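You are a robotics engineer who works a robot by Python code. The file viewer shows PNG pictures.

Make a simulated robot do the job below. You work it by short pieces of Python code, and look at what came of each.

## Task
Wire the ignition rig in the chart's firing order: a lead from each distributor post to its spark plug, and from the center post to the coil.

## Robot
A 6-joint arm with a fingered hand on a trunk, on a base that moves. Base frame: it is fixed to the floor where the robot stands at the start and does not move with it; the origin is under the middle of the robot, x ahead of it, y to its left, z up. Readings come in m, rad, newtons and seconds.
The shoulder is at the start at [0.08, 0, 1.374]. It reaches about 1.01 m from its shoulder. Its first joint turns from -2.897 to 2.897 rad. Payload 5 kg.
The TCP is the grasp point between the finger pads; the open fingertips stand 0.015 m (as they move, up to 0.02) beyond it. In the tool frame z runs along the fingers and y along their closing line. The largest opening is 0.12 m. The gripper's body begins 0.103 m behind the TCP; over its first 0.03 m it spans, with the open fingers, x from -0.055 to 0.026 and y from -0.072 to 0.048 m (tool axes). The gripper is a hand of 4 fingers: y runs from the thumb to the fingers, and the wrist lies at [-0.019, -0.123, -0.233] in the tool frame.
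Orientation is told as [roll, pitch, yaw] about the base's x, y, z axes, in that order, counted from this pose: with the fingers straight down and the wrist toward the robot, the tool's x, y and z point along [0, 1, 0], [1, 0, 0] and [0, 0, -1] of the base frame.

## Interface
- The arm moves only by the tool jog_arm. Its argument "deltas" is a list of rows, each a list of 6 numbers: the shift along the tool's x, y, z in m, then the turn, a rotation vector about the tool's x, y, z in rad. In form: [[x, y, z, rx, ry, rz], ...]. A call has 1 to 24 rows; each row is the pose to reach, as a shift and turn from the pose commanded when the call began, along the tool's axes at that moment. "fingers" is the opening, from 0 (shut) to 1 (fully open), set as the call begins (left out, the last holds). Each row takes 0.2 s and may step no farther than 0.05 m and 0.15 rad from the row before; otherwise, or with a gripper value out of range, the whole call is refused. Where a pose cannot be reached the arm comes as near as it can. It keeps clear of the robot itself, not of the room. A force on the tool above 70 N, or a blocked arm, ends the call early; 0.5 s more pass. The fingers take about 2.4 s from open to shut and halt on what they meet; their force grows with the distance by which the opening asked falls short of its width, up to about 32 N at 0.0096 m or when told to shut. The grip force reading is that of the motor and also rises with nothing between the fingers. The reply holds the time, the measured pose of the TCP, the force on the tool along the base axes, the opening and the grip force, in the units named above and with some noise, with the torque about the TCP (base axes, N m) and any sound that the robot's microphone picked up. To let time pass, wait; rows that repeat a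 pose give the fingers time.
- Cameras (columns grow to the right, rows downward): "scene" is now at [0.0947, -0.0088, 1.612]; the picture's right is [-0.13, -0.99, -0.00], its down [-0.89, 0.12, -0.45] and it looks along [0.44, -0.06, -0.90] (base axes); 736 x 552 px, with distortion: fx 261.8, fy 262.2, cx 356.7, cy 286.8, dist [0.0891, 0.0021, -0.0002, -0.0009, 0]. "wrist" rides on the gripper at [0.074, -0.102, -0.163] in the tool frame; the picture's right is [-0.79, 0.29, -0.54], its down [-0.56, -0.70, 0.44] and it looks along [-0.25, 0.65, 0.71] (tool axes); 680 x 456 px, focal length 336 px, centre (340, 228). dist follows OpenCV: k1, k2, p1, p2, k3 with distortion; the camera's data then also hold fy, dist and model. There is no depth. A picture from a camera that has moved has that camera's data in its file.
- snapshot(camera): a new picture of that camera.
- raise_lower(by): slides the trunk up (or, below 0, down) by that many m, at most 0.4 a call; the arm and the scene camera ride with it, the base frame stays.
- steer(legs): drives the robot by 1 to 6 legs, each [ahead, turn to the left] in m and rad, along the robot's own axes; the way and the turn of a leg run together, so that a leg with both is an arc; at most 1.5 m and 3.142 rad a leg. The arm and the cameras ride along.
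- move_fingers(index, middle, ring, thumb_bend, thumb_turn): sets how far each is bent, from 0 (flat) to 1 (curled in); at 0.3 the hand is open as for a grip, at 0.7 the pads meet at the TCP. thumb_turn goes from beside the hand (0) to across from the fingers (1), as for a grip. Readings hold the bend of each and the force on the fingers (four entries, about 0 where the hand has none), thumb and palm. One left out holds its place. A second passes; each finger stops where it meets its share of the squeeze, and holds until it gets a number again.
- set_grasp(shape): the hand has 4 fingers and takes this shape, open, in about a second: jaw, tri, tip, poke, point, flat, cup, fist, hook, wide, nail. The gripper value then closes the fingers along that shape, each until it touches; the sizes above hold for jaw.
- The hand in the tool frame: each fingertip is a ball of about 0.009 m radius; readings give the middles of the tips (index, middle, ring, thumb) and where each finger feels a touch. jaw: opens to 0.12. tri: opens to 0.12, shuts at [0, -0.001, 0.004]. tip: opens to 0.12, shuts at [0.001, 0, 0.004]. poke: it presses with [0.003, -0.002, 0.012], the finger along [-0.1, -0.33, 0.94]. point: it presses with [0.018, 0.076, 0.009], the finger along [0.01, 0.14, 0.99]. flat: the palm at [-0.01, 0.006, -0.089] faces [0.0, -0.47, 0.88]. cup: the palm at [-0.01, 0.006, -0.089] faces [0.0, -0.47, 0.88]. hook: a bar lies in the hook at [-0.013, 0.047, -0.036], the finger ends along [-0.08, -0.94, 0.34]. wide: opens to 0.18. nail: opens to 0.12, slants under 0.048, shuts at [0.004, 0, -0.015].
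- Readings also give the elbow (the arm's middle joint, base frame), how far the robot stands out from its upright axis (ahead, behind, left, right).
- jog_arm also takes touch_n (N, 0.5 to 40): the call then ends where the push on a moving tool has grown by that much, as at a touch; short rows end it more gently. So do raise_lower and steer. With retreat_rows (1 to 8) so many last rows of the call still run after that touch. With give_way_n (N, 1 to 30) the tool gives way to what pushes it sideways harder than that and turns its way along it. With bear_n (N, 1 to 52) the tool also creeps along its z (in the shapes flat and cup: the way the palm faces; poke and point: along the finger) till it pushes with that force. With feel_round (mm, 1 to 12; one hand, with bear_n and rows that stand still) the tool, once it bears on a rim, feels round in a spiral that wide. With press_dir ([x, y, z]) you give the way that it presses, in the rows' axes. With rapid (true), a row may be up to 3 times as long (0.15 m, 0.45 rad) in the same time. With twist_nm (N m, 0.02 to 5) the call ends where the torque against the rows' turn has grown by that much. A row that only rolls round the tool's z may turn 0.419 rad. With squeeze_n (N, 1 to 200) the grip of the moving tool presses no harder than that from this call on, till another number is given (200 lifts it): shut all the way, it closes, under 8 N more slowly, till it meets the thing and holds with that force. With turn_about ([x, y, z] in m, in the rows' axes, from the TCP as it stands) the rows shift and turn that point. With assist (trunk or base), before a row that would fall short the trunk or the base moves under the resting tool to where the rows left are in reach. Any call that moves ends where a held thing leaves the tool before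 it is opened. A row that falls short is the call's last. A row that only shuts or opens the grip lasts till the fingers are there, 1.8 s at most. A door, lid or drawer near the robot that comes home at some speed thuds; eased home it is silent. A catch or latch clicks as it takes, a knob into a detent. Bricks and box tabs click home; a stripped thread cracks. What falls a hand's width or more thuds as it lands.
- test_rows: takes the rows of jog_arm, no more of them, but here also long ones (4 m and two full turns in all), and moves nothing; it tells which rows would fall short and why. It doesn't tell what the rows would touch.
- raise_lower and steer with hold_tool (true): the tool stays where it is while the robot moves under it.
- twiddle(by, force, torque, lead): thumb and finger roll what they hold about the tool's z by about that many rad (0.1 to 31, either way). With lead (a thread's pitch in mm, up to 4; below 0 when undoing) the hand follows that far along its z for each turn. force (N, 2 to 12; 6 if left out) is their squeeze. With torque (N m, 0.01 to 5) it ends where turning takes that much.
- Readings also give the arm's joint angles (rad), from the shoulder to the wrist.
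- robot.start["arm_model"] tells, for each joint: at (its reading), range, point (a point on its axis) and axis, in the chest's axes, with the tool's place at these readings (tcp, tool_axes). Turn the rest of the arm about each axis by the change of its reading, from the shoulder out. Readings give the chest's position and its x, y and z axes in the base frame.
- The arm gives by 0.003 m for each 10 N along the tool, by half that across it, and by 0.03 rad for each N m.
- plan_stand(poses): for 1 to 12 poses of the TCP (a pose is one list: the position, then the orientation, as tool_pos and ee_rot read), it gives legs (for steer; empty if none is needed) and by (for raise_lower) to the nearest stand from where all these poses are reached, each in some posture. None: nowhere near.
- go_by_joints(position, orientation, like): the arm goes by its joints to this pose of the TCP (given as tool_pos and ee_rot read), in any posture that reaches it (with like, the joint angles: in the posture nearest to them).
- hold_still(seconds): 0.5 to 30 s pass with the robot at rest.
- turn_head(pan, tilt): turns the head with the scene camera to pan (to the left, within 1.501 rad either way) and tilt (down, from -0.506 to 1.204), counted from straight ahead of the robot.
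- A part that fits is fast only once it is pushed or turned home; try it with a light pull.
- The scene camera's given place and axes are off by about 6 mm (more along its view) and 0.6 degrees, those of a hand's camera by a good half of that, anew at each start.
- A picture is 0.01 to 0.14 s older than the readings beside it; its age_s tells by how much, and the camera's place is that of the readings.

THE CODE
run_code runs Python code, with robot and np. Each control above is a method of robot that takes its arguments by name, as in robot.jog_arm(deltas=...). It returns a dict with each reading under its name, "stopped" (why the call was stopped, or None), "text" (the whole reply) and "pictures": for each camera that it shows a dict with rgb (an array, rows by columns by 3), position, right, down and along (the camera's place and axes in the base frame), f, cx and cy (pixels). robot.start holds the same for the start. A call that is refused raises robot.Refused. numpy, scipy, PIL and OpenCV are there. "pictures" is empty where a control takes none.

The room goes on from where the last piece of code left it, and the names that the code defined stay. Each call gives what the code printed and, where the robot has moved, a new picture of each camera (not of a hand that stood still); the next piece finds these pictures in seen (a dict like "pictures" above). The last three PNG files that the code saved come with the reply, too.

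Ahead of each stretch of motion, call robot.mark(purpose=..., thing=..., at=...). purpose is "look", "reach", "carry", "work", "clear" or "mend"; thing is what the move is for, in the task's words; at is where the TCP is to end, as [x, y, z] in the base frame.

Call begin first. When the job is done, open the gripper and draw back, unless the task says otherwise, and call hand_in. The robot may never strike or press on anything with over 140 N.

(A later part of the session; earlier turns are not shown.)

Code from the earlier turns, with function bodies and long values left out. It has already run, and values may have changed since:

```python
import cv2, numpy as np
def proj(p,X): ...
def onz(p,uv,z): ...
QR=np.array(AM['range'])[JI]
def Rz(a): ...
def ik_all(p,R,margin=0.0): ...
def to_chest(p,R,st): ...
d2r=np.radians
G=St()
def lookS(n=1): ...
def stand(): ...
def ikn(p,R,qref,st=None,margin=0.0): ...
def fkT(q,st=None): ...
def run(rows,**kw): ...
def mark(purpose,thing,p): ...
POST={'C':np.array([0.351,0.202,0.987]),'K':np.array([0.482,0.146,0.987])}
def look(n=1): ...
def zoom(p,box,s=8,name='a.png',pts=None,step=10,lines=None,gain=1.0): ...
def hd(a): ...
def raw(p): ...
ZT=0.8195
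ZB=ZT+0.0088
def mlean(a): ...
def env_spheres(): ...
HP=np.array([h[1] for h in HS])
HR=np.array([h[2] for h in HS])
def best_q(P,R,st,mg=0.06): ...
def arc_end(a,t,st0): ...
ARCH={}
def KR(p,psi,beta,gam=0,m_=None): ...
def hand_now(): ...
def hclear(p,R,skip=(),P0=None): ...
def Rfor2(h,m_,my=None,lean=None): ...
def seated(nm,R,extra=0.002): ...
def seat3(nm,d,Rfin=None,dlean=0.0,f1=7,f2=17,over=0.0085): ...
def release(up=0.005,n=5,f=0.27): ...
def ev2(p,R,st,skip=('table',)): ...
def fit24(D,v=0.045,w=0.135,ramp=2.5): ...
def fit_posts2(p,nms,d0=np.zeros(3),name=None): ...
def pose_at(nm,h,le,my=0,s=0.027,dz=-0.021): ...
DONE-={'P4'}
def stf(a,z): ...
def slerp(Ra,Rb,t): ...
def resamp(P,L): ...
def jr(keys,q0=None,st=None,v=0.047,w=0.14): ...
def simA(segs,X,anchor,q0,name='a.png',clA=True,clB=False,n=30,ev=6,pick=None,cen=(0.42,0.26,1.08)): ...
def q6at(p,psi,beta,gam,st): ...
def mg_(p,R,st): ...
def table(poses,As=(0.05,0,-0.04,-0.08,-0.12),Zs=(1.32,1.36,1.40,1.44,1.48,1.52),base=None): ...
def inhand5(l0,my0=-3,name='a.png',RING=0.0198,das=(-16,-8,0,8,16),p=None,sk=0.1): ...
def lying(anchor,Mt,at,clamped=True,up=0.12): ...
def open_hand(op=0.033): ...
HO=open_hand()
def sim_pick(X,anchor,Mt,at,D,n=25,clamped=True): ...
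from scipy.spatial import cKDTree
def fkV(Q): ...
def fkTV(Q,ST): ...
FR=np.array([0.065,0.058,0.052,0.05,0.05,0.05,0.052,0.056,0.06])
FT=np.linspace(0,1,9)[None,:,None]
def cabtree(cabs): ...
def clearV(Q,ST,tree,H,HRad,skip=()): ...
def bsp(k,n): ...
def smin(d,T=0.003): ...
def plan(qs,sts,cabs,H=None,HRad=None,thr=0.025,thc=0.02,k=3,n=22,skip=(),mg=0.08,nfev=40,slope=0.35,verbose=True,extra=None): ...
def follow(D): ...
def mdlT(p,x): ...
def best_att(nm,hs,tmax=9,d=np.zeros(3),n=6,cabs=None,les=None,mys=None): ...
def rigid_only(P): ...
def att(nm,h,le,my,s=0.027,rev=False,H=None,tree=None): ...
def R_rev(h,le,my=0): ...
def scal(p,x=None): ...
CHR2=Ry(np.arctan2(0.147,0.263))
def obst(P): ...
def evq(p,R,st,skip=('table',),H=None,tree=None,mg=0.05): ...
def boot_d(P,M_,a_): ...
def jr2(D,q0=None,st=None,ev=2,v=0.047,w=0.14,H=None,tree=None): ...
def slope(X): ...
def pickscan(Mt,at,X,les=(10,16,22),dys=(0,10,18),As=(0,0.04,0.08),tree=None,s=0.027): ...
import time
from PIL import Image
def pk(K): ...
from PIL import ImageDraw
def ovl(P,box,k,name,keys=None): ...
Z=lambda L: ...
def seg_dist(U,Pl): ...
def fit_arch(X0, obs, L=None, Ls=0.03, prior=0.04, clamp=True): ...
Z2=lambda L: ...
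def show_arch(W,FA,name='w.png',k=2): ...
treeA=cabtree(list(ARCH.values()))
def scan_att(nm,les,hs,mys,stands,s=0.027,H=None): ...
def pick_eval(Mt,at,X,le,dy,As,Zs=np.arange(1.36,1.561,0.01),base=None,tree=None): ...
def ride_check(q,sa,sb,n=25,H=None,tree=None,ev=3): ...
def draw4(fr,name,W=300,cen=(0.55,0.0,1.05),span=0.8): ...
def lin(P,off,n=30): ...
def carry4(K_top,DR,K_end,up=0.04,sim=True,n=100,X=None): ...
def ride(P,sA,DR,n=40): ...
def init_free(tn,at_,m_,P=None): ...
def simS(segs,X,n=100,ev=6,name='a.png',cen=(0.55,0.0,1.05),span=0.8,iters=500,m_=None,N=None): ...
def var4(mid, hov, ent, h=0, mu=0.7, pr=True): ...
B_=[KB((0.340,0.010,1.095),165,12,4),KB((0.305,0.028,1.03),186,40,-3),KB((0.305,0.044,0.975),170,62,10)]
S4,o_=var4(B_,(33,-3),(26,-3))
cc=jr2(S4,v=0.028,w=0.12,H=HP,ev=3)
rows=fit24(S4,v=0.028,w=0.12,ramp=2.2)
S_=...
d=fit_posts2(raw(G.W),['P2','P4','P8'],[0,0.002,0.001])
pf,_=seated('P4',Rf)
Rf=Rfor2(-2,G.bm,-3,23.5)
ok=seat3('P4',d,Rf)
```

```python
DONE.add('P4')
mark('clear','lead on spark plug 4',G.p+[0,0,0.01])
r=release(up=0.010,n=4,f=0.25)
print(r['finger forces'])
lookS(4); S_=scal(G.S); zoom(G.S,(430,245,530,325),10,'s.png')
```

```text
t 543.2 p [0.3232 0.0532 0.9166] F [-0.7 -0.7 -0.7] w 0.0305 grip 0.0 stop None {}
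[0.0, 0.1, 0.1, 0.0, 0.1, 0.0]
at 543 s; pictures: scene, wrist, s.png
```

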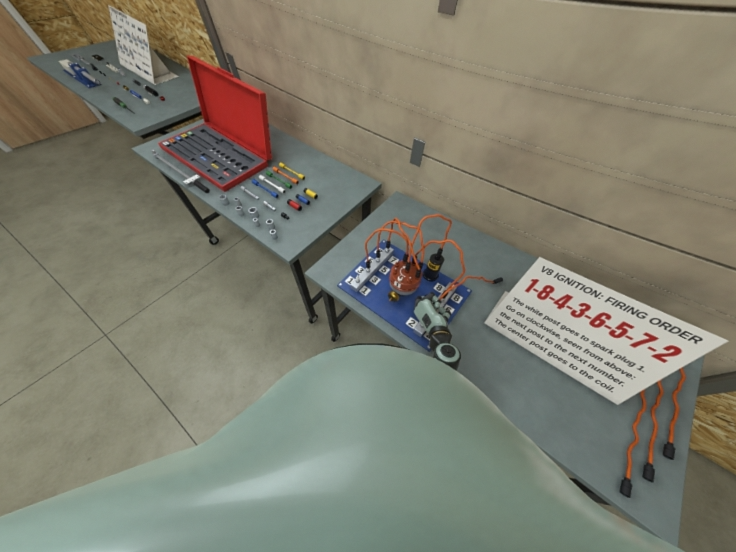

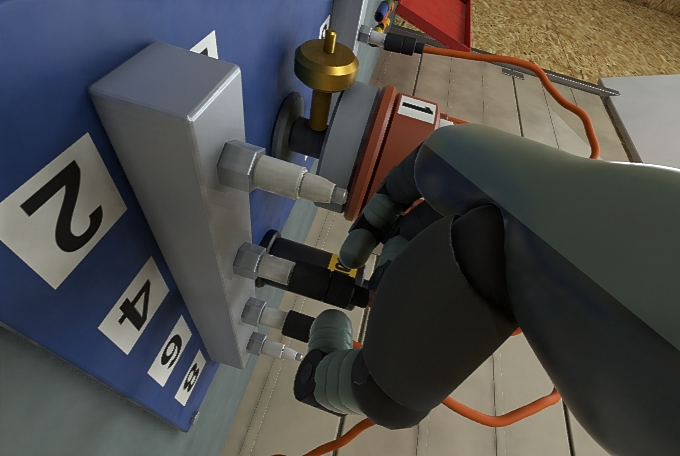

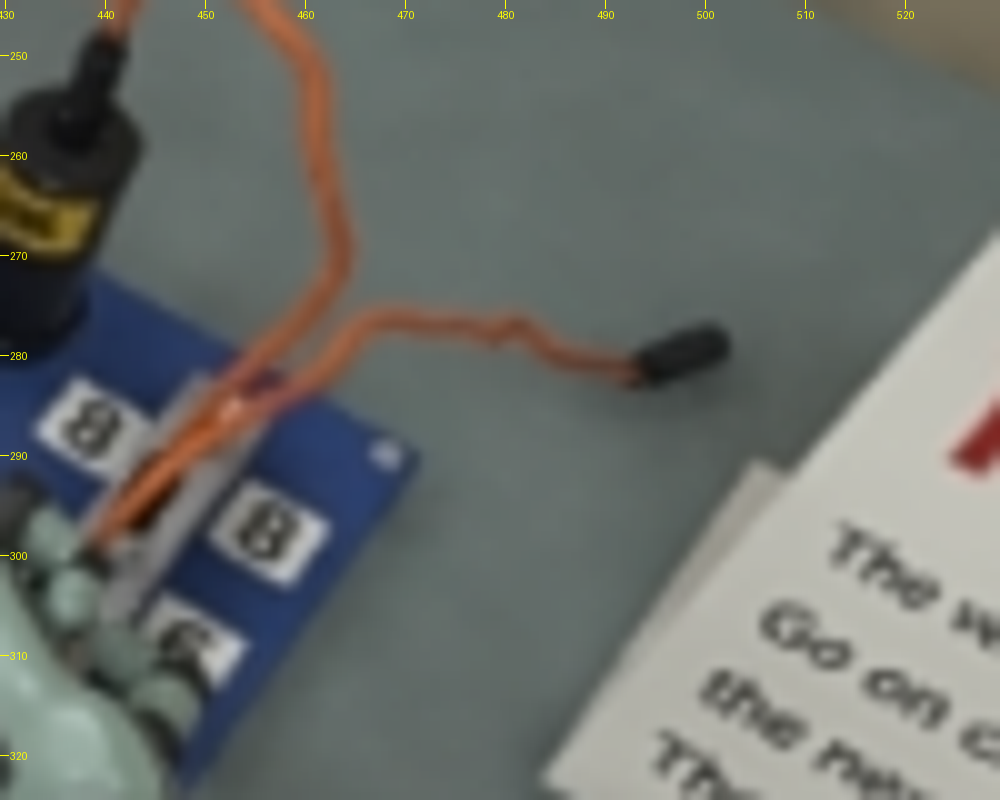

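```python
tn=onz(S_,(493,281.8),ZB-0.001); tm=onz(S_,(501.8,278.3),ZB); at=np.arctan2(*(tm-tn)[[1,0]]); Mt=(tn+tm)/2+hd(at)*0.021; Mt[2]=ZB
print(tn,tm,np.degrees(at))
X4=lying('P4',Mt,at)
U=[(439.5,298.5),(445,292.5),(452,287),(460.5,282.5),(465,277),(469,276.3),(478,277.7),(481.5,277.3),(486,280.3),(492,281.5)]
X4,L_,c_=fit_arch(X4,[(S_,U,0.6),(raw(G.W),[(300,453),(330,445),(350,434),(372,423)],3.0)],L=0.414,Ls=0.005,prior=0.04)
print(L_,c_,slope(X4)); print(X4[::2].round(3))
for le,dy in ((12,0),(12,15),(12,25),(18,15),(18,25),(12,35)):
    pick_eval(Mt,at,X4,le,dy,(0.28,0.34,0.40,0.46))
sts=[stf(a,z) for z in (1.48,1.55) for a in (-0.06,0,0.06,0.12)]
scan_att('D2',(14,20,26),(-50,-40,-30,-20,-10,0),(-10,-5,0,5),sts)
```

```text
[ 0.6207 -0.07    0.8273] [ 0.6595 -0.0901  0.8283] -27.442733061597444
0.4190681546873135 17.123378757178166 (np.float64(40.02825826666243), np.float64(-26.57683985147425))
[[ 0.308  0.051  0.931]
 [ 0.321  0.049  0.962]
 [ 0.35   0.042  0.98 ]
 [ 0.383  0.033  0.987]
 [ 0.417  0.025  0.985]
 [ 0.449  0.016  0.976]
 [ 0.479  0.006  0.961]
 [ 0.504 -0.007  0.941]
 [ 0.527 -0.021  0.918]
 [ 0.55  -0.034  0.894]
 [ 0.573 -0.046  0.871]
 [ 0.597 -0.058  0.849]
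 [ 0.621 -0.07   0.826]]
  le 12 dy 0 own -7 ring z1.36 q7 2.0 r6 idx c-7 fore | z1.39 q7 1.9 r6 idx c10 fore | z1.44 q7 1.9 r6 idx c0 fore | z1.56 q7 2.1 r6 idx c-11 fore
  le 12 dy 15 own 2 ring z1.36 q7 1.7 r12 idx c-9 fore | z1.40 q7 1.7 r12 idx c5 fore | z1.45 q7 1.7 r11 fore c11 fore | z1.48 q7 1.6 r11 fore c-7 fore
  le 12 dy 25 own 9 ring z1.36 q7 1.5 r17 mid c-14 fore | z1.41 q7 1.5 r17 mid c-2 fore | z1.47 q7 1.5 r17 mid c1 fore | z1.50 q7 1.5 r17 mid c-4 fore
  le 18 dy 15 own 1 ring z1.37 q7 1.8 r11 idx c-5 fore | z1.41 q7 1.8 r11 fore c7 fore | z1.47 q7 1.8 r11 idx c10 fore | z1.50 q7 1.7 r11 idx c-6 fore
  le 18 dy 25 own 7 palm z1.40 q7 1.7 r15 mid c-18 fore | z1.41 q7 1.6 r15 mid c-5 fore | z1.47 q7 1.6 r15 mid c6 fore | z1.50 q7 1.5 r15 fore c6 fore
  le 12 dy 35 own 12 thumb z1.39 q7 1.4 r16 ring c-28 fore | z1.40 q7 1.3 r16 ring c-15 fore | z1.46 q7 1.3 r16 ring c-2 fore | z1.49 q7 1.2 r14 fore c5 fore
14 -50 5 rigid 0.5 D1 thumb cab 17.9 palm 59 56 40 26 14 61 43 27
14 -40 5 rigid 1.2 D1 thumb cab 23.8 palm 63 46 31 17 46 50 33 18
14 -30 5 rigid 3.8 D1 thumb cab 22.3 thumb 55 39 24  9 59 41 25 11
14 -20 5 rigid 7.1 C thumb cab 17.6 thumb 49 33 18  4 52 35 20  5
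14 -10 0 rigid 1.6 D0 thumb cab 14.3 thumb 45 29 15  0 48 32 17  2
14 0 -5 rigid -4.3 C thumb cab 12.4 thumb 44 28 14  0  1  -  6  2
20 -50 5 rigid 1.5 D1 thumb cab 20.2 palm 68 55 40 25 33 58 41 26
20 -40 5 rigid 2.4 D1 thumb cab 25.0 palm 63 47 32 17 56 48 32 18
20 -30 5 rigid 5.0 D1 thumb cab 21.3 thumb 55 40 25 10 58 41 25 11
20 -20 0 rigid 6.6 D1 thumb cab 18.6 thumb 49 34 19  4 52 35 20  5
20 -10 -5 rigid 1.5 D0 thumb cab 16.0 thumb 45 30 15  1 48 32 17  2
20 0 -10 rigid -3.2 C thumb cab 14.6 thumb 44 29 15  0  7 32 17  2
26 -50 5 rigid 2.5 D1 thumb cab 23.1 palm 72 55 40 26 46 57 40 25
26 -40 5 rigid 3.5 D1 thumb cab 25.0 thumb 63 47 32 18 64 48 32 17
26 -30 5 rigid 6.2 D1 thumb cab 20.2 thumb 57 41 26 12 58 41 26 11
26 -20 0 rigid 6.8 C thumb cab 17.5 thumb 51 35 21  6 52 36 21  6
26 -10 -5 rigid 2.4 C thumb cab 14.9 thumb 47 32 17  3 49 33 18  3
26 0 -10 rigid -3.0 C thumb cab 13.6 thumb 46 31 16  2 49 32 18  3
at 543 s; pictures: none, as the robot has not moved
```

```python
st0=stand(); ZL=1.47
st1=stf(0.40,st0[3]); st2=stf(0.40,ZL)
pin=Mt-0.0255*hd(at); pin[2]=0.83
pg,Rg=KR(pin,np.degrees(at)+23,0,-1.2,mlean(d2r(14)))
ph=pg+[0,0,0.04]
q1=best_q(ph,Rg,st2,0.03); print(q1,evq(ph,Rg,st2)[1:],evq(pg,Rg,st2))
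q0=ikn(G.p,G.R,G.q,st0,-0.05)
pw=G.p+[-0.028,-0.002,0.016]
print([hclear(G.p+(pw-G.p)*t,G.R,skip=[],P0=hand_now())[0] for t in (0.3,0.6,1)])
qw=ikn(pw,G.R,q0,st0)
pm,Rm=KR((0.30,-0.22,1.12),30,10,0,mlean(0))
qm=best_q(pm,Rm,st0,0.03); print(qw,qm)
cabs=list(ARCH.values())+[X4]
res=plan([[qw,qm],[qm,q1]],[st0,st1],cabs,skip=(),verbose=3,thr=0.045,thc=0.02,k=3,nfev=60)
```

```text
[ 0.8827  0.2952  1.3481 -0.5804 -1.311   1.4947] (0.02621547742932214, 'fore', -0.012903369423299216, 'fore') (array([ 0.8827,  0.3066,  1.2139, -0.6025, -1.2089,  1.5667]), 0.01689257592470148, 'mid', 0.00316479937980137, 'fore')
[(0.0058, 'thumb', 'P4'), (0.012, 'thumb', 'P4'), (0.0215, 'idx', 'P4')]
[ 0.6911 -0.1182  1.5758  1.2684 -0.7568 -2.698 ] [ 0.7387  0.4171  1.7908 -0.6129 -1.8267  0.5616]
0 [0.295 0.052 0.934] [ 0.69 -0.12  1.58  1.27 -0.76 -2.7 ] rigid 0.020 idx cab 0.023 idx
3 [0.292 0.053 0.946] [ 0.68 -0.07  1.7   0.92 -0.92 -2.09] rigid 0.024 idx cab 0.028 idx
6 [0.287 0.042 0.972] [ 0.7   0.    1.79  0.75 -1.16 -1.65] rigid 0.036 idx cab 0.036 idx
9 [0.275 0.021 1.001] [ 0.73  0.07  1.87  0.64 -1.39 -1.32] rigid 0.064 idx cab 0.057 idx
12 [ 0.262 -0.008  1.02 ] [ 0.76  0.1   1.95  0.52 -1.49 -1.02] rigid 0.089 idx cab 0.081 idx
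15 [ 0.256 -0.043  1.028] [ 0.77  0.08  2.02  0.36 -1.49 -0.71] rigid 0.114 idx cab 0.093 idx
18 [ 0.256 -0.082  1.036] [ 0.79  0.07  2.05  0.2  -1.47 -0.42] rigid 0.148 idx cab 0.112 idx
21 [ 0.26  -0.123  1.045] [ 0.84  0.13  2.03  0.09 -1.55 -0.16] rigid 0.192 idx cab 0.154 idx
24 [ 0.427 -0.012  1.045] [ 0.84  0.13  2.03  0.09 -1.55 -0.16] rigid 0.110 ring cab 0.026 thumb
27 [0.593 0.099 1.045] [ 0.84  0.13  2.03  0.09 -1.55 -0.16] rigid 0.084 thumb cab 0.042 cam
30 [0.599 0.067 1.036] [ 0.85  0.14  1.99 -0.02 -1.51  0.  ] rigid 0.097 thumb cab 0.045 fore
33 [0.61  0.035 1.026] [ 0.88  0.18  1.91 -0.09 -1.5   0.17] rigid 0.103 fore cab 0.036 fore
36 [0.623 0.004 1.011] [ 0.91  0.22  1.8  -0.15 -1.47  0.35] rigid 0.071 palm cab 0.025 fore
39 [ 0.633 -0.023  0.983] [ 0.93  0.26  1.67 -0.23 -1.43  0.57] rigid 0.048 palm cab 0.008 fore
42 [ 0.638 -0.044  0.947] [ 0.92  0.29  1.53 -0.33 -1.37  0.85] rigid 0.044 palm cab -0.011 fore
45 [ 0.638 -0.061  0.917] [ 0.91  0.29  1.41 -0.45 -1.32  1.16] rigid 0.044 palm cab -0.030 fore
48 [ 0.636 -0.079  0.908] [ 0.88  0.3   1.35 -0.58 -1.31  1.49] rigid 0.037 palm cab -0.041 fore
at 543 s; pictures: none, as the robot has not moved
```

```python
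def arm_sph(q,st,H=None):
    p,R,pts=fkT(q,st)
    F_=pts[2]*(1-FT)+pts[4]*FT
    up_=np.array([pts[1]*(1-t)+pts[2]*t for t in (0.25,0.5,0.75)])
    return np.r_[np.c_[p+(HO if H is None else H)@R.T,HR],np.c_[F_,FR],np.c_[up_,np.full(3,0.06)]]
def draw_arm(qs,sts,cabs,name='a.png',W=420,cen=(0.42,0.08,1.05),span=0.75):
    sh=Image.new('RGB',(W*len(qs),W*3),(240,240,240)); D=ImageDraw.Draw(sh); k=W/span
    cs_=np.array([(0.4925,-0.334,0.9595)])+np.array([(0,a*0.211,b*0.151) for a,b in ((1,1),(-1,1),(-1,-1),(1,-1),(1,1))])@CHR2.T
    for j,(q,st) in enumerate(zip(qs,sts)):
        S=arm_sph(q,st)
        for row,(a,b) in enumerate((((0,-1,0),(-1,0,0)),((0,-1,0),(0,0,-1)),((1,0,0),(0,0,-1)))):
            im=Image.new('RGB',(W,W),(240,240,240)); D=ImageDraw.Draw(im)
            f=lambda P:(W/2+np.dot(P[:3]-np.array(cen),a)*k,W/2+np.dot(P[:3]-np.array(cen),b)*k)
            for s in env_spheres():
                x,y=f(s); D.ellipse([x-s[3]*k,y-s[3]*k,x+s[3]*k,y+s[3]*k],outline=(170,170,200))
            for s in S:
                x,y=f(s); D.ellipse([x-s[3]*k,y-s[3]*k,x+s[3]*k,y+s[3]*k],outline=(60,130,80))
            for X in cabs: D.line([f(P) for P in X],fill=(230,90,20),width=2)
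            D.line([f(P) for P in cs_],fill=(0,0,0)); D.rectangle([0,0,W-1,W-1],outline=(0,0,0))
            sh.paste(im,(j*W,row*W))
    sh.save(name)
qg=best_q(pg,Rg,st2,0.03)
st3=stf(0.40,1.56); st4=stf(0.28,1.47)
draw_arm([qg,best_q(pg,Rg,st3,0.03),best_q(pg,Rg,st4,0.03)],[st2,st3,st4],cabs)
print(FT.ravel(),FR, fkT(qg,st2)[2].round(3))
```

```text
Traceback (most recent call last):
  File "code319", line 24, in <module>
    draw_arm([qg,best_q(pg,Rg,st3,0.03),best_q(pg,Rg,st4,0.03)],[st2,st3,st4],cabs)
    ~~~~~~~~^^^^^^^^^^^^^^^^^^^^^^^^^^^^^^^^^^^^^^^^^^^^^^^^^^^^^^^^^^^^^^^^^^^^^^^
  File "code319", line 10, in draw_arm
    S=arm_sph(q,st)
  File "code319", line 5, in arm_sph
    return np.r_[np.c_[p+(HO if H is None else H)@R.T,HR],np.c_[F_,FR],np.c_[up_,np.full(3,0.06)]]
                                                          ~~~~~^^^^^^^
ValueError: all the input arrays must have same number of dimensions, but the array at index 0 has 3 dimension(s) and the array at index 1 has 2 dimension(s)
at 543 s; pictures: none, as the robot has not moved
```

```python
def arm_sph(q,st,H=None):
    p,R,pts=fkT(q,st); T_=FT.reshape(-1,1)
    F_=pts[2]*(1-T_)+pts[4]*T_
    up_=np.array([pts[1]*(1-t)+pts[2]*t for t in (0.25,0.5,0.75)])
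    return np.r_[np.c_[p+(HO if H is None else H)@R.T,HR],np.c_[F_,FR],np.c_[up_,np.full(3,0.06)]]
draw_arm([qg,best_q(pg,Rg,st3,0.03),best_q(pg,Rg,st4,0.03)],[st2,st3,st4],cabs)
print(FT.ravel(),FR, np.round(fkT(qg,st2)[2],3))
```

```text
[0.    0.125 0.25  0.375 0.5   0.625 0.75  0.875 1.   ] [0.065 0.058 0.052 0.05  0.05  0.05  0.052 0.056 0.06 ] [[0.094 0.189 1.575]
 [0.094 0.189 1.47 ]
 [0.247 0.142 1.094]
 [0.349 0.111 1.05 ]
 [0.57  0.044 1.038]
 [0.58  0.002 0.983]]
at 543 s; pictures: a.png
```

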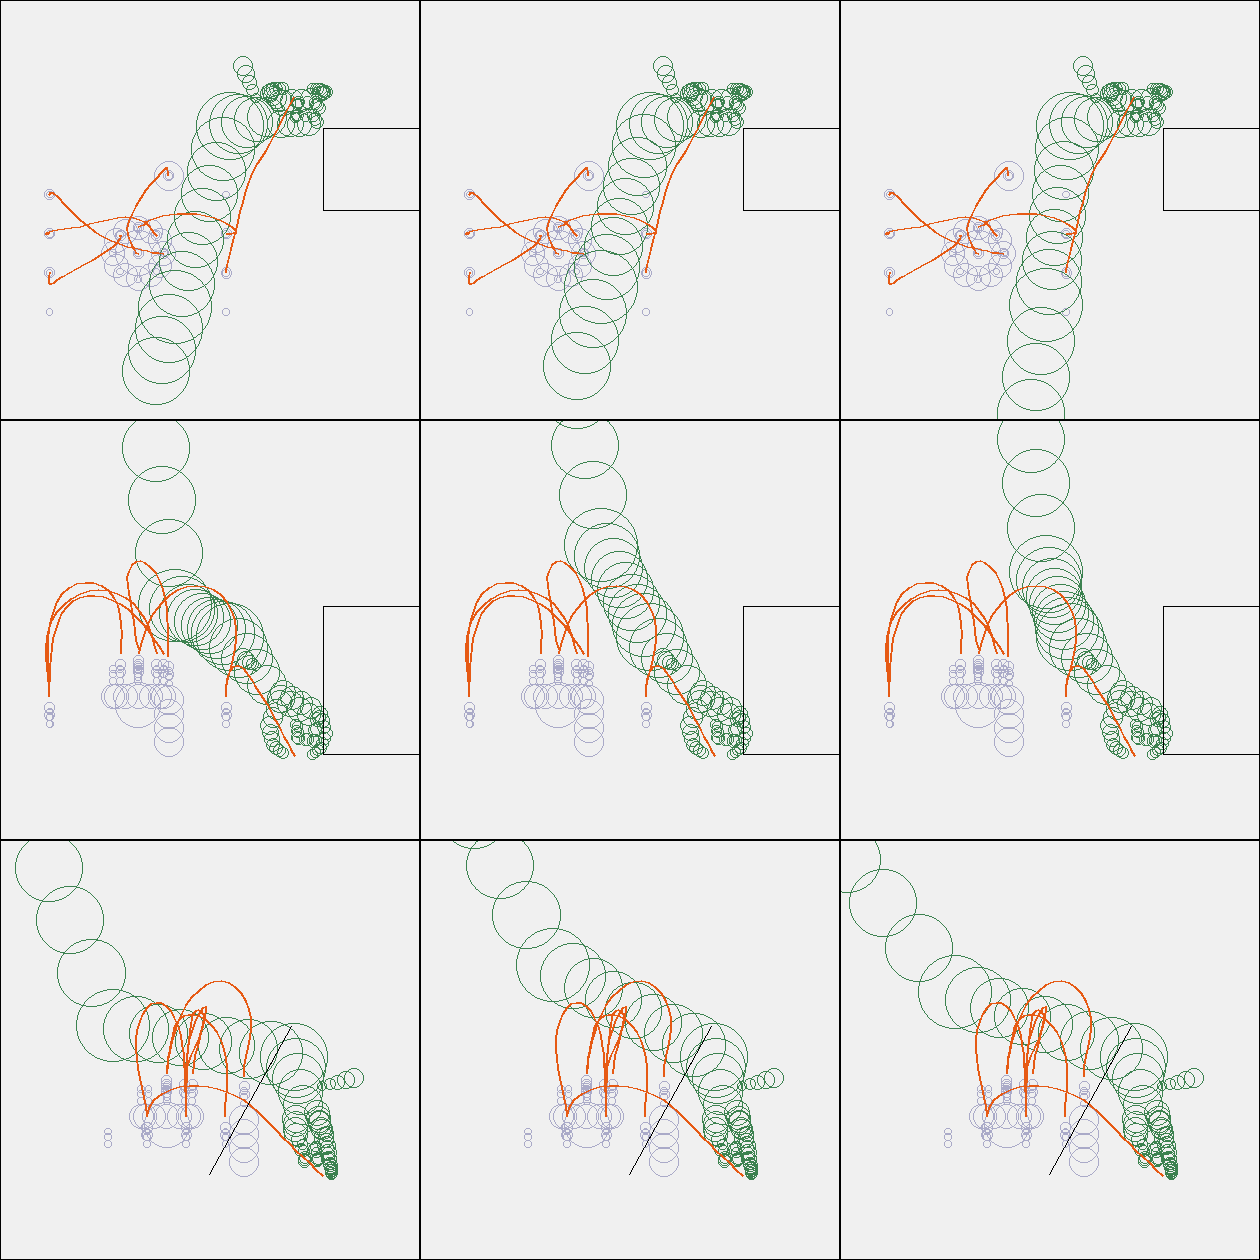

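```python
def ride(P,sA,DR,n=40):
    S3=[]; SS=[]
    for t in np.linspace(0,1,n):
        x,y,hh=arc_end(DR[0]*t,DR[1]*t,sA); Q=Rz(hh-sA[2])
        S3.append((np.array([x,y,0])+Q@(P[0]-[sA[0],sA[1],0]),Q@P[1])); SS.append([x,y,hh,sA[3]])
    return S3,SS
def curtain(cabs,depth=0.10):
    P=[]
    for X in cabs:
        Xd=np.concatenate([np.linspace(a,b,3) for a,b in zip(X[:-1],X[1:])])
        for dz in np.arange(0,depth+1e-6,0.01):
            Y=Xd-[0,0,dz]; P.append(Y[Y[:,2]>0.95] if dz else Y)
    return cKDTree(np.concatenate(P))
treeC=curtain(list(ARCH.values()))
sh_off=fkT(qg,st2)[2][0][:2]-np.array(st2[:2]); print(Rz(-st2[2])[:2,:2]@sh_off)
def st_sh(x,y,z,hh=0.6): return [x-0.083*np.cos(hh),y-0.083*np.sin(hh),hh,z]
def fore_c(q,st,tree):
    S=arm_sph(q,st)[len(HR)-10:]
    return (tree.query(S[:,:3])[0]-S[:,3]-0.0035).min()
def smap(p,R,xs,ys,zs,tree=None,skip=('table',),what='c'):
    print('      '+' '.join('%11.2f'%y for y in ys))
    for x in xs:
        o=[]
        for y in ys:
            bb=None
            for z in zs:
                st=st_sh(x,y,z)
                q=best_q(p,R,st,0.03)
                if q is None or q[2]<0.45: continue
                mj=min((q-QR[:,0]).min(),(QR[:,1]-q).min())
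                _,_,dr,dc=clearV(q[None],np.array(st)[None],tree or treeC,HO,HR,skip)
                nh=len(HR)-10
                r_=dr[0,nh:].min(); c_=dc[0,nh:].min()
                sc=min(r_,0.02)*2+min(c_,0.02)+0.1*min(mj,0.25)
                if bb is None or sc>bb[0]: bb=(sc,z,r_,c_,mj)
            o.append('          -' if bb is None else '%3d %3d %3d'%(round(bb[1]*100),min(99,min(bb[2],bb[3])*1e3),min(99,bb[4]*100)))
        print('%5.2f '%x+' '.join(o))
xs=(0.1,0.05,0,-0.05,-0.1,-0.15); ys=(0.1,0,-0.1,-0.2,-0.3,-0.4)
for le,dy in ((14,23),(14,10)):
    pg,Rg=KR(pin,np.degrees(at)+dy,0,-1.2,mlean(d2r(le)))
    print('pick',le,dy,'(trunk, clearance mm, joint margin)'); smap(pg,Rg,xs,ys,np.arange(1.3,1.561,0.02))
p,R,_,_=att('D2',-22,20,0,s=0.027,rev=False,H=HP,tree=treeA)
print('D2'); smap(p,R,(0.05,0,-0.05,-0.1,-0.15,-0.2,-0.25),ys,(1.44,1.5,1.56))
```

```text
[0.0799 0.0004]
pick 14 23 (trunk, clearance mm, joint margin)
             0.10        0.00       -0.10       -0.20       -0.30       -0.40
 0.10 156 -38  54 156 -21  54 156   7  61 144  22  29 144  49  30 140  56  33
 0.05 156 -22  50 156  -7  51 154   9  53 148  21  52 138  40  25 132  57  24
 0.00 150 -36  55 150 -22  56 148  -3  55 144  17  49 132  33  25           -
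-0.05 144 -40  46 144 -28  47 142  -8  43 136   8  47           -           -
-0.10 134 -47  53 134 -37  53 132 -18  45           -           -           -
-0.15           -           -           -           -           -           -
pick 14 10 (trunk, clearance mm, joint margin)
             0.10        0.00       -0.10       -0.20       -0.30       -0.40
 0.10 156 -30  65 156  -9  65 156  26  50 146  28  27 144  58  28 134  46  14
 0.05 138 -35  38 152 -16  59 150   6  55 142  20  28 138  49  26           -
 0.00 134 -35  37 146 -29  55 144  -4  50 138  15  33           -           -
-0.05 130 -35  38 138 -44  52 136 -15  44           -           -           -
-0.10           -           -           -           -           -           -
-0.15           -           -           -           -           -           -
D2
             0.10        0.00       -0.10       -0.20       -0.30       -0.40
 0.05           -           - 156  77   9 144  77  33 144  77  57 144  77  80
 0.00           -           - 156  77  13 144  77  35 144  77  60 144  77  75
-0.05           -           - 156  77  18 144  77  39 144  77  64 144  77  64
-0.10           - 156  77   5 156  77  24 144  77  44 144  77  69 144  77  46
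-0.15           - 156  77  14 144  77  31 144  77  51 144  77  75           -
-0.20 156  77  13 156  77  24 144  77  39 144  77  58 144  77  83           -
-0.25 156  77  24 144  77  34 144  77  48 144  77  67 144  77  69           -
at 543 s; pictures: none, as the robot has not moved
```

```python
def jmap(poses,xs,ys,zs,skip=('table',),tree=None,minc=-0.02):
    # best joint margin over poses and trunk heights; prints trunk and margin
    print('      '+' '.join('%7.2f'%y for y in ys))
    for x in xs:
        o=[]
        for y in ys:
            bb=None
            for z in zs:
              for i,(p,R) in enumerate(poses):
                st=st_sh(x,y,z,0.3)
                q=best_q(p,R,st,0.03)
                if q is None or q[2]<0.45: continue
                mj=min((q-QR[:,0])[1:].min(),(QR[:,1]-q)[1:].min())
                if bb is not None and mj<bb[0]: continue
                _,_,dr,dc=clearV(q[None],np.array(st)[None],tree or treeC,HO,HR,skip)
                nh=len(HR)-10
                if dr[0,nh:].min()<0.01 or dc[0,nh:].min()<minc: continue
                bb=(mj,z,i)
            o.append('      -' if bb is None else '%3d %2d%s'%(round(bb[1]*100),min(99,bb[0]*100),'abcdefgh'[bb[2]]))
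        print('%5.2f '%x+' '.join(o))
xs=(0.1,0.0,-0.1,-0.2,-0.3); ys=(0.2,0.1,0,-0.1,-0.2,-0.3,-0.4,-0.5,-0.6); zs=(1.26,1.32,1.38,1.44,1.5,1.56)
LM={'L7':(0.1755,-0.5935),'L8':(0.252,-0.629),'L9':(0.346,-0.659)}
t0=time.time()
for nm,(u,v) in LM.items():
    print(nm,'a: psi 175, b: 160, c: 150 (lean 25)')
    jmap([KR((u+0.027,v,0.83),ps,0,-1.2,mlean(d2r(25))) for ps in (175,160,150)],xs,ys[3:],zs)
print(time.time()-t0)
```

```text
L7 a: psi 175, b: 160, c: 150 (lean 25)
        -0.10   -0.20   -0.30   -0.40   -0.50   -0.60
 0.10       - 150 16c 156 13c 156  4c 156  6c       -
 0.00       -       - 156 32c 156 15c 156 17c 156 16a
-0.10       - 138  3c 150 25c 156 33c 156 30c 156 33b
-0.20       -       - 138  4c 150 36c 156 45c 156 52c
-0.30       -       -       - 138 23c 144 34c 150 48c
L8 a: psi 175, b: 160, c: 150 (lean 25)
        -0.10   -0.20   -0.30   -0.40   -0.50   -0.60
 0.10       -       - 150  5c 156 14c 156 12c 156 11a
 0.00       -       -       - 156 34b 156 25c 156 26b
-0.10       -       - 138  6c 144  9c 156 47c 156 46c
-0.20       -       -       - 138 20c 144 29b 150 48c
-0.30       -       -       -       - 126 11b 138 41c
L9 a: psi 175, b: 160, c: 150 (lean 25)
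        -0.10   -0.20   -0.30   -0.40   -0.50   -0.60
 0.10       -       - 144  7c 150 10c 156 24c 156 28c
 0.00       -       -       - 144 11c 150 23c 156 43c
-0.10       -       -       - 132  3b 144 29c 150 47c
-0.20       -       -       -       - 126 10c 138 40c
-0.30       -       -       -       -       -       -
1.2443556785583496
at 543 s; pictures: none, as the robot has not moved
```

```python
keepD=set(DONE)
def att_scan(nm,les,hs,mys):
    for le in les:
        o=[]
        for h in hs:
            best=None
            for my in mys:
                p,R,b,cb=att(nm,h,le,my,s=0.027,rev=False,H=HP,tree=treeA)
                sc=min(b[0],0.01)+0.2*min(cb[0],0.0)-0.0001*abs(my+4)
                if best is None or sc>best[0]: best=(sc,my,b,cb)
            o.append('%d/%d:%.0f%s(%.0f)'%(h,best[1],best[2][0]*1e3,best[2][1],best[3][0]*1e3))
        print(nm,le,' '.join(o))
DONE|={'D2'}
att_scan('P8',(16,24,32,40),(-150,-120,-90,30,45,55,65,75,90,120,150,180),(-14,-10,-5,0))
att_scan('D1',(14,22),(-60,-50,-40,-30,-20,0,10,20,30,40),(-10,-5,0,5))
att_scan('P2',(14,22,30),(-60,-40,-20,0,20,40,60,80,100),(-10,-5,0))
DONE|={'D1'}
att_scan('D7',(14,22),(-30,-20,-10,0,10,20,30,50,60,70),(-10,-5,0,5))
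att_scan('P1',(14,22,30),(-100,-80,-60,-40,-20,0,20,40),(-10,-5,0))
DONE|={'D7'}
att_scan('D0',(14,22),(-30,-20,-10,0,10,20,30),(-10,-5,0,5))
DONE.clear(); DONE|=keepD
```

```text
P8 16 -150/-5:-12coil(17) -120/0:-27coil(-3) -90/-14:-56cap(1) 30/-14:-10P6(-13) 45/-5:-11P6(-5) 55/-14:-3P6(-1) 65/0:-22chart(9) 75/0:-57chart(18) 90/-14:-17chart(24) 120/-5:34P6(42) 150/-5:37coil(53) 180/-5:13coil(60)
P8 24 -150/-5:-12coil(1) -120/0:-23K(-3) -90/-14:-51cap(-18) 30/-14:-4P6(-10) 45/-14:-6P6(-7) 55/-14:-2P6(-1) 65/-5:-18chart(5) 75/0:-47chart(16) 90/-14:-24chart(23) 120/-5:34P6(41) 150/-5:37coil(53) 180/-5:13coil(54)
P8 32 -150/-14:-14K(-4) -120/0:-17K(-5) -90/0:-35cap(-47) 30/-14:4P6(-10) 45/-14:1P6(-8) 55/-14:2P6(-2) 65/0:-10chart(5) 75/0:-39chart(14) 90/-14:-35chart(22) 120/-5:33P6(37) 150/-5:37coil(50) 180/-5:12coil(43)
P8 40 -150/0:-18K(-25) -120/-5:-10K(-12) -90/0:-18C(-45) 30/-10:10P6(-15) 45/-14:8P6(-9) 55/-14:8P6(-1) 65/0:-4chart(4) 75/0:-32chart(11) 90/0:-36chart(21) 120/-5:32P6(32) 150/-5:37coil(43) 180/-5:12coil(33)
D1 14 -60/5:-4D2(25) -50/5:1D2(31) -40/5:4D2(38) -30/5:4D0(35) -20/5:2D0(33) 0/5:1D0(28) 10/5:2D0(25) 20/5:6D0(20) 30/5:4C(15) 40/0:-2C(12)
D1 22 -60/5:-3D2(27) -50/5:1D2(34) -40/5:5D2(37) -30/5:5D0(35) -20/5:3D0(33) 0/5:2D0(27) 10/5:4D0(23) 20/5:7D0(18) 30/-5:4D7(18) 40/-5:-1C(13)
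P2 14 -60/-5:34P4(105) -40/-5:43P4(118) -20/-5:44railR(123) 0/-5:44railR(128) 20/-5:43table(123) 40/-5:35table(117) 60/-5:34P4(104) 80/-5:20P4(93) 100/-10:10P4(76)
P2 22 -60/-5:34P4(102) -40/-5:43P4(117) -20/-5:44railR(123) 0/-5:44railR(128) 20/-5:44railR(123) 40/-5:42P4(117) 60/-5:33P4(104) 80/-5:20P4(92) 100/-10:10P4(75)
P2 30 -60/-5:33P4(101) -40/-5:43P4(117) -20/-5:44railR(123) 0/-5:44railR(128) 20/-5:44railR(123) 40/-5:43P4(117) 60/-5:33P4(103) 80/-5:20P4(92) 100/-10:9P4(66)
D7 14 -30/5:-7D1(23) -20/-5:1D1(24) -10/-10:1D0(26) 0/-10:-0D0(25) 10/-10:-0D0(22) 20/-10:1D0(20) 30/-10:4D0(18) 50/-10:-0D6(13) 60/-10:-4D6(10) 70/-10:-10D6(7)
D7 22 -30/-10:-6D1(16) -20/0:1D0(25) -10/-10:3D0(25) 0/-10:1D0(25) 10/-10:1D0(22) 20/-10:2D0(20) 30/-10:4D0(18) 50/-10:-0D6(12) 60/-10:-4D6(9) 70/-10:-10D6(6)
P1 14 -100/-5:12P3(20) -80/-5:24P3(32) -60/-5:34P3(42) -40/-5:43P3(51) -20/-5:44railL(55) 0/-5:44railL(60) 20/-5:43table(55) 40/-5:28board(50)
P1 22 -100/-5:12P3(18) -80/-5:24P3(31) -60/-5:34P3(41) -40/-5:43P3(51) -20/-5:44railL(55) 0/-5:44railL(60) 20/-5:44railL(55) 40/-5:42P3(50)
P1 30 -100/-5:12P3(17) -80/-5:23P3(27) -60/-5:33P3(35) -40/-5:43P3(44) -20/-5:44railL(53) 0/-5:44railL(60) 20/-5:44railL(55) 40/-5:43P3(50)
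D0 14 -30/5:-11D1(35) -20/5:-6D1(37) -10/5:-1D1(39) 0/-5:1D7(40) 10/-10:-2D7(39) 20/-10:-7D7(36) 30/-10:-13D7(30)
D0 22 -30/5:-11D1(36) -20/5:-5D1(38) -10/5:-1D1(40) 0/-5:1D7(40) 10/-10:-2D7(40) 20/-10:-7D7(36) 30/5:-12D7(23)
at 543 s; pictures: none, as the robot has not moved
```

```python
def line_tab(poses,sh0,hh,ts,zs=np.arange(1.24,1.561,0.02),tree=None,skip=('table',),minc=-0.03):
    print(' '*16+' '.join('%10.2f'%t for t in ts))
    for nm,(p,R) in poses.items():
        o=[]
        for t in ts:
            ok=[]
            for z in zs:
                st=st_sh(sh0[0]+t*np.cos(hh),sh0[1]+t*np.sin(hh),z,hh)
                Q=[q for q in ik_all(*to_chest(p,R,st),margin=0.03) if abs(q[0])<2.5 and q[2]>0.45 and q[4]<0]
                if not Q: continue
                q=Q[0]; mj=min((q-QR[:,0])[1:].min(),(QR[:,1]-q)[1:].min())
                _,_,dr,dc=clearV(q[None],np.array(st)[None],tree or treeC,HO,HR,skip)
                nh=len(HR)-10
                if dr[0,nh:].min()<0.008 or dc[0,nh:].min()<minc or mj<0.08: continue
                ok.append((z,mj,dc[0,nh:].min()))
            if not ok: o.append('         -')
            else:
                cb=max(k[2] for k in ok)
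                o.append('%3d-%3d%s'%(round(ok[0][0]*100),round(ok[-1][0]*100),'%3d'%(cb*1e3) if cb<0.01 else '   '))
        print(nm.ljust(16)+' '.join(o))
def A_(nm,h,le,my): return att(nm,h,le,my,s=0.027,rev=False,H=HP,tree=treeA)[:2]
def PK(u,v,ps,le): return KR((u,v,0.83),ps,0,-1.2,mlean(d2r(le)))
poses={'tail4':PK(pin[0],pin[1],-5,14),'D2':A_('D2',-22,20,0),
'L7 160/33':PK(0.2025,-0.5935,160,33),'L7 150/33':PK(0.2025,-0.5935,150,33),'L8 160/22':PK(0.279,-0.629,160,22),'L8 150/22':PK(0.279,-0.629,150,22),'L9 160/22':PK(0.373,-0.659,160,22),'L9 150/22':PK(0.373,-0.659,150,22),
'P8 50/36':A_('P8',50,36,-13),'P8 35/34':A_('P8',35,34,-13),'t8 0':PK(0.775,0.05,10,14),'t8 20':PK(0.755,0.165,25,14),'t8 -15':PK(0.765,-0.04,-5,14),
'D1 -35':A_('D1',-35,18,3),'D1 20':A_('D1',20,20,2),
'P2 60':A_('P2',60,20,-5),'P2 30':A_('P2',30,20,-5),'P2 0':A_('P2',0,20,-5),
'D7 -10':A_('D7',-10,20,-9),'D7 30':A_('D7',30,20,-9),
'P1 -60':A_('P1',-60,18,-5),'P1 -20':A_('P1',-20,18,-5),'P1 20':A_('P1',20,18,-5),'t1 30':PK(0.525,0.53,35,14),'D0':A_('D0',0,18,-5)}
line_tab(poses,(0.025,-0.2),d2r(66),(-0.5,-0.42,-0.34,-0.26,-0.18,-0.1,0,0.1,0.2,0.3))
```

```text
-0.50      -0.42      -0.34      -0.26      -0.18      -0.10       0.00       0.10       0.20       0.30
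tail4                    -          -          -          -          - 124-134    130-146    130-156    150-156-17          -
D2                       -          -          - 124-138    124-152    124-156    124-156    124-156             -          -
L7 160/33       142-156    148-156    152-156    152-156    152-154    150-150             -          -          -          -
L7 150/33       140-156    146-156    150-156    152-156    152-154    150-150             -          -          -          -
L8 160/22       138-154    142-156    146-154    148-154    148-150    146-146             -          -          -          -
L8 150/22       134-156    140-156    144-156    146-154    148-152    146-148             -          -          -          -
L9 160/22       132-142    136-144    138-144    140-142    138-138             -          -          -          -          -
L9 150/22       128-146    134-146    136-146    138-144    138-140             -          -          -          -          -
P8 50/36                 - 124-126    124-140    124-150    124-154    124-156    124-156    124-156    150-154             -
P8 35/34                 - 124-134    124-146    124-152    124-156    124-156    124-156    124-156    126-128             -
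t8 0                     -          -          -          -          -          -          -          -          - 152-154 -6
t8 20                    -          -          -          -          -          -          -          -          -          -
t8 -15                   -          -          -          -          -          -          - 124-136 -2 144-146 -7 152-152 -2
D1 -35                   -          -          - 124-128    124-146    124-156    124-156    124-156    126-132             -
D1 20                    - 124-128    124-146    124-156    124-156    124-156    124-136             -          -          -
P2 60           124-136    124-142    124-156    124-148    124-148    124-124             -          -          -          -
P2 30           124-144    124-154    124-156    124-156             -          -          -          -          -          -
P2 0            124-140    124-150    124-156    124-156    124-156             -          -          -          -          -
D7 -10                   - 124-126    124-144    124-156    124-156    124-156    124-134             -          -          -
D7 30                    - 124-140    124-154    124-154    124-156    124-156             -          -          -          -
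P1 -60                   -          -          -          -          -          - 128-128    144-144             -          -
P1 -20                   -          -          -          - 124-126    124-140    124-152    124-156    124-156    156-156   
P1 20                    -          -          - 124-136    124-146    124-154    124-156    124-156             -          -
t1 30                    -          -          -          -          -          -          -          -          - 148-150 -9
D0                       - 124-128    124-146    124-156    124-156    124-156    124-134             -          -          -
at 543 s; pictures: none, as the robot has not moved
```

```python
poses={}
for nm,b in (('P2',-90),('P2',-70),('P2',-50),('P2',-35),('P8',-125),('P8',-110)):
    nk=POST[nm]+0.315*hd(d2r(b))
    for dy in (-30,-15,15,30):
        pn=nk+0.016*hd(d2r(b))
        poses['%s %d %d'%(nm,b,dy)]=PK(pn[0],pn[1],b+dy,12)
line_tab(poses,(0.025,-0.2),d2r(66),(-0.6,-0.5,-0.42,-0.34,-0.26,-0.18,-0.1,0,0.1,0.2))
```

```text
-0.60      -0.50      -0.42      -0.34      -0.26      -0.18      -0.10       0.00       0.10       0.20
P2 -90 -30               - 134-136    144-146    148-154    154-156    156-156             -          -          -          -
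P2 -90 -15               -          - 144-144    150-154    154-156             -          -          -          - 154-156   
P2 -90 15                -          - 144-144    152-152    156-156             -          -          -          -          -
P2 -90 30                -          -          - 152-154             -          -          -          -          -          -
P2 -70 -30               -          -          -          -          -          -          -          -          -          -
P2 -70 -15               -          -          -          -          -          -          -          -          -          -
P2 -70 15                -          -          -          -          -          -          - 154-156    150-156    142-156   
P2 -70 30                -          -          -          -          - 152-156    152-156    150-156    156-156             -
P2 -50 -30               -          -          -          -          -          -          -          -          -          -
P2 -50 -15               -          -          -          -          -          -          -          -          -          -
P2 -50 15                -          -          -          -          -          -          -          -          -          -
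P2 -50 30                -          -          -          -          -          -          -          -          -          -
P2 -35 -30               -          -          -          -          -          -          -          -          - 152-156   
P2 -35 -15               -          -          -          -          -          -          - 148-152    150-156    148-156  6
P2 -35 15                -          -          -          -          - 138-140    142-150    144-156    142-156  8 136-156 -7
P2 -35 30                -          -          -          - 128-134    136-146    138-154    138-156    136-156  6 130-156 -2
P8 -125 -30              - 124-138    130-148    138-156    142-156    148-156    152-156    156-156             -          -
P8 -125 -15              - 124-132    134-144    142-152    146-156    150-156    154-156             -          -          -
P8 -125 15               -          -          - 146-148    150-156    154-156             -          -          -          -
P8 -125 30               -          -          - 146-146    152-154    156-156             -          -          - 156-156   
P8 -110 -30              -          -          -          -          -          -          -          -          -          -
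P8 -110 -15              -          -          -          -          -          -          -          -          -          -
P8 -110 15               -          -          -          -          -          -          -          -          -          -
P8 -110 30               -          -          -          - 150-150    154-156             -          - 156-156    152-156
at 543 s; pictures: none, as the robot has not moved
```

```python
Sc=scal(G.S)
L_=[proj(Sc,np.array([(u,v,z) for z in (0,0.78)])) for u,v in ((0.19,-0.65),(0.19,0.53))]
L_.append(proj(Sc,np.array([(0.145,v,ZT) for v in np.linspace(-0.69,0.58,30)])))
zoom(G.S,(270,250,700,552),3,'s.png',lines=L_,gain=1.5)
poses={'tail4':PK(pin[0],pin[1],-5,14),'D2':A_('D2',-22,20,0),
'L7 160/33':PK(0.2025,-0.5935,160,33),'L8 160/22':PK(0.279,-0.629,160,22),'L8 150/22':PK(0.279,-0.629,150,22),'L9 160/22':PK(0.373,-0.659,160,22),'L9 150/22':PK(0.373,-0.659,150,22),'L9 150/10':PK(0.373,-0.659,150,10),
'P8 50/36':A_('P8',50,36,-13),'t8 0':PK(0.775,0.05,10,14),'t8 -15':PK(0.765,-0.04,-5,14),
'D1 -35':A_('D1',-35,18,3),'D1 20':A_('D1',20,20,2),
'P2 0':A_('P2',0,20,-5),'t2 -90/-75':PK(0.2375,-0.28,-75,8),'t2 -90/-105':PK(0.2375,-0.28,-105,0),
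'D7 -10':A_('D7',-10,20,-9),'D7 30':A_('D7',30,20,-9),
'P1 -20':A_('P1',-20,18,-5),'P1 20':A_('P1',20,18,-5),'t1 30':PK(0.525,0.53,35,14),'D0':A_('D0',0,18,-5)}
for sh0,hh in (((0.02,-0.19),55),((-0.02,-0.18),62)):
    print(sh0,hh,'leg distance %.3f'%np.dot(np.array([0.19,-0.65])-sh0,[np.sin(d2r(hh)),-np.cos(d2r(hh))]))
    line_tab(poses,sh0,d2r(hh),(-0.5,-0.42,-0.34,-0.26,-0.18,-0.1,0,0.1,0.2,0.3))
```

```text
(0.02, -0.19) 55 leg distance 0.403
                     -0.50      -0.42      -0.34      -0.26      -0.18      -0.10       0.00       0.10       0.20       0.30
tail4                    -          -          -          -          - 124-132    128-146    132-156    138-156-16          -
D2                       -          -          - 124-140    124-154    124-156    124-156    124-156             -          -
L7 160/33       140-146    144-148    148-150    150-150             -          -          -          -          -          -
L8 160/22       132-142    138-144    142-146    144-146    144-146             -          -          -          -          -
L8 150/22       130-144    136-148    140-148    142-148    144-146    144-144             -          -          -          -
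L9 160/22                - 124-126    130-130             -          -          -          -          -          -          -
L9 150/22       124-126    124-132    130-134    132-134    132-132             -          -          -          -          -
L9 150/10       124-138    124-142    128-142    132-144    134-142    134-138             -          -          -          -
P8 50/36                 -          - 124-134    124-146    124-154    124-156    124-156    124-156    152-154             -
t8 0                     -          -          -          -          -          -          - 138-138-27 150-150 -4 154-156 -4
t8 -15                   -          -          -          -          -          -          - 126-138  1 146-150    154-156   
D1 -35                   -          -          - 124-134    124-150    124-156    124-156    124-156    130-134             -
D1 20                    - 124-130    124-148    124-154    124-156    124-156    124-136             -          -          -
P2 0            124-142    124-152    124-156    124-156    124-156             -          -          -          -          -
t2 -90/-75               -          - 150-150             -          -          -          -          -          -          -
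t2 -90/-105              - 142-144    148-152    154-156    156-156             -          -          - 156-156    152-156   
D7 -10                   - 124-132    124-148    124-156    124-156    124-156    124-132             -          -          -
D7 30                    - 124-140    124-154    124-154    124-156    124-156             -          -          -          -
P1 -20                   -          -          -          - 124-132    124-142    124-152    124-156    124-156    138-156   
P1 20                    -          -          - 124-138    124-148    124-156    124-156    124-156             -          -
t1 30                    -          -          -          -          -          -          -          -          - 150-152   
D0                       - 124-132    124-148    124-156    124-156    124-156    124-132             -          -          -
(-0.02, -0.18) 62 leg distance 0.406
                     -0.50      -0.42      -0.34      -0.26      -0.18      -0.10       0.00       0.10       0.20       0.30
tail4                    -          -          -          -          - 124-124    124-142    128-152  4 152-156-15          -
D2                       -          -          - 124-138    124-152    124-156    124-156    124-156             -          -
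L7 160/33       140-148    144-150    148-150    148-150    148-148             -          -          -          -          -
L8 160/22       134-144    138-146    142-146    142-146    142-144             -          -          -          -          -
L8 150/22       130-148    136-148    140-150    142-148    142-146    140-140             -          -          -          -
L9 160/22       124-124    126-128    130-130             -          -          -          -          -          -          -
L9 150/22       124-130    126-134    130-134    130-132             -          -          -          -          -          -
L9 150/10       124-140    124-142    128-144    132-142    132-140    132-134             -          -          -          -
P8 50/36                 -          - 124-132    124-144    124-152    124-156    124-156    124-156    150-154             -
t8 0                     -          -          -          -          -          -          -          -          - 150-152-10
t8 -15                   -          -          -          -          -          -          - 126-130-16 142-142-21 150-150  1
D1 -35                   -          -          - 124-132    124-148    124-156    124-156    124-156    128-128             -
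D1 20                    - 124-126    124-146    124-156    124-156    124-156    124-140             -          -          -
P2 0            124-140    124-150    124-156    124-156    124-156             -          -          -          -          -
t2 -90/-75               -          - 148-150             -          -          - 156-156    154-156    148-156    140-156   
t2 -90/-105              - 142-144    148-152    152-156    156-156             -          -          - 156-156    152-156   
D7 -10                   - 124-128    124-146    124-156    124-156    124-156    124-132             -          -          -
D7 30                    - 124-140    124-152    124-152    124-156    124-156    126-128             -          -          -
P1 -20                   -          -          -          - 124-130    124-144    124-154    124-156    124-156             -
P1 20                    -          -          - 124-136    124-148    124-156    124-156    124-124             -          -
t1 30                    -          -          -          -          -          -          -          - 136-136-27 148-150  0
D0                       - 124-128    124-146    124-156    124-156    124-156    124-132             -          -          -
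at 543 s; pictures: s.png
```

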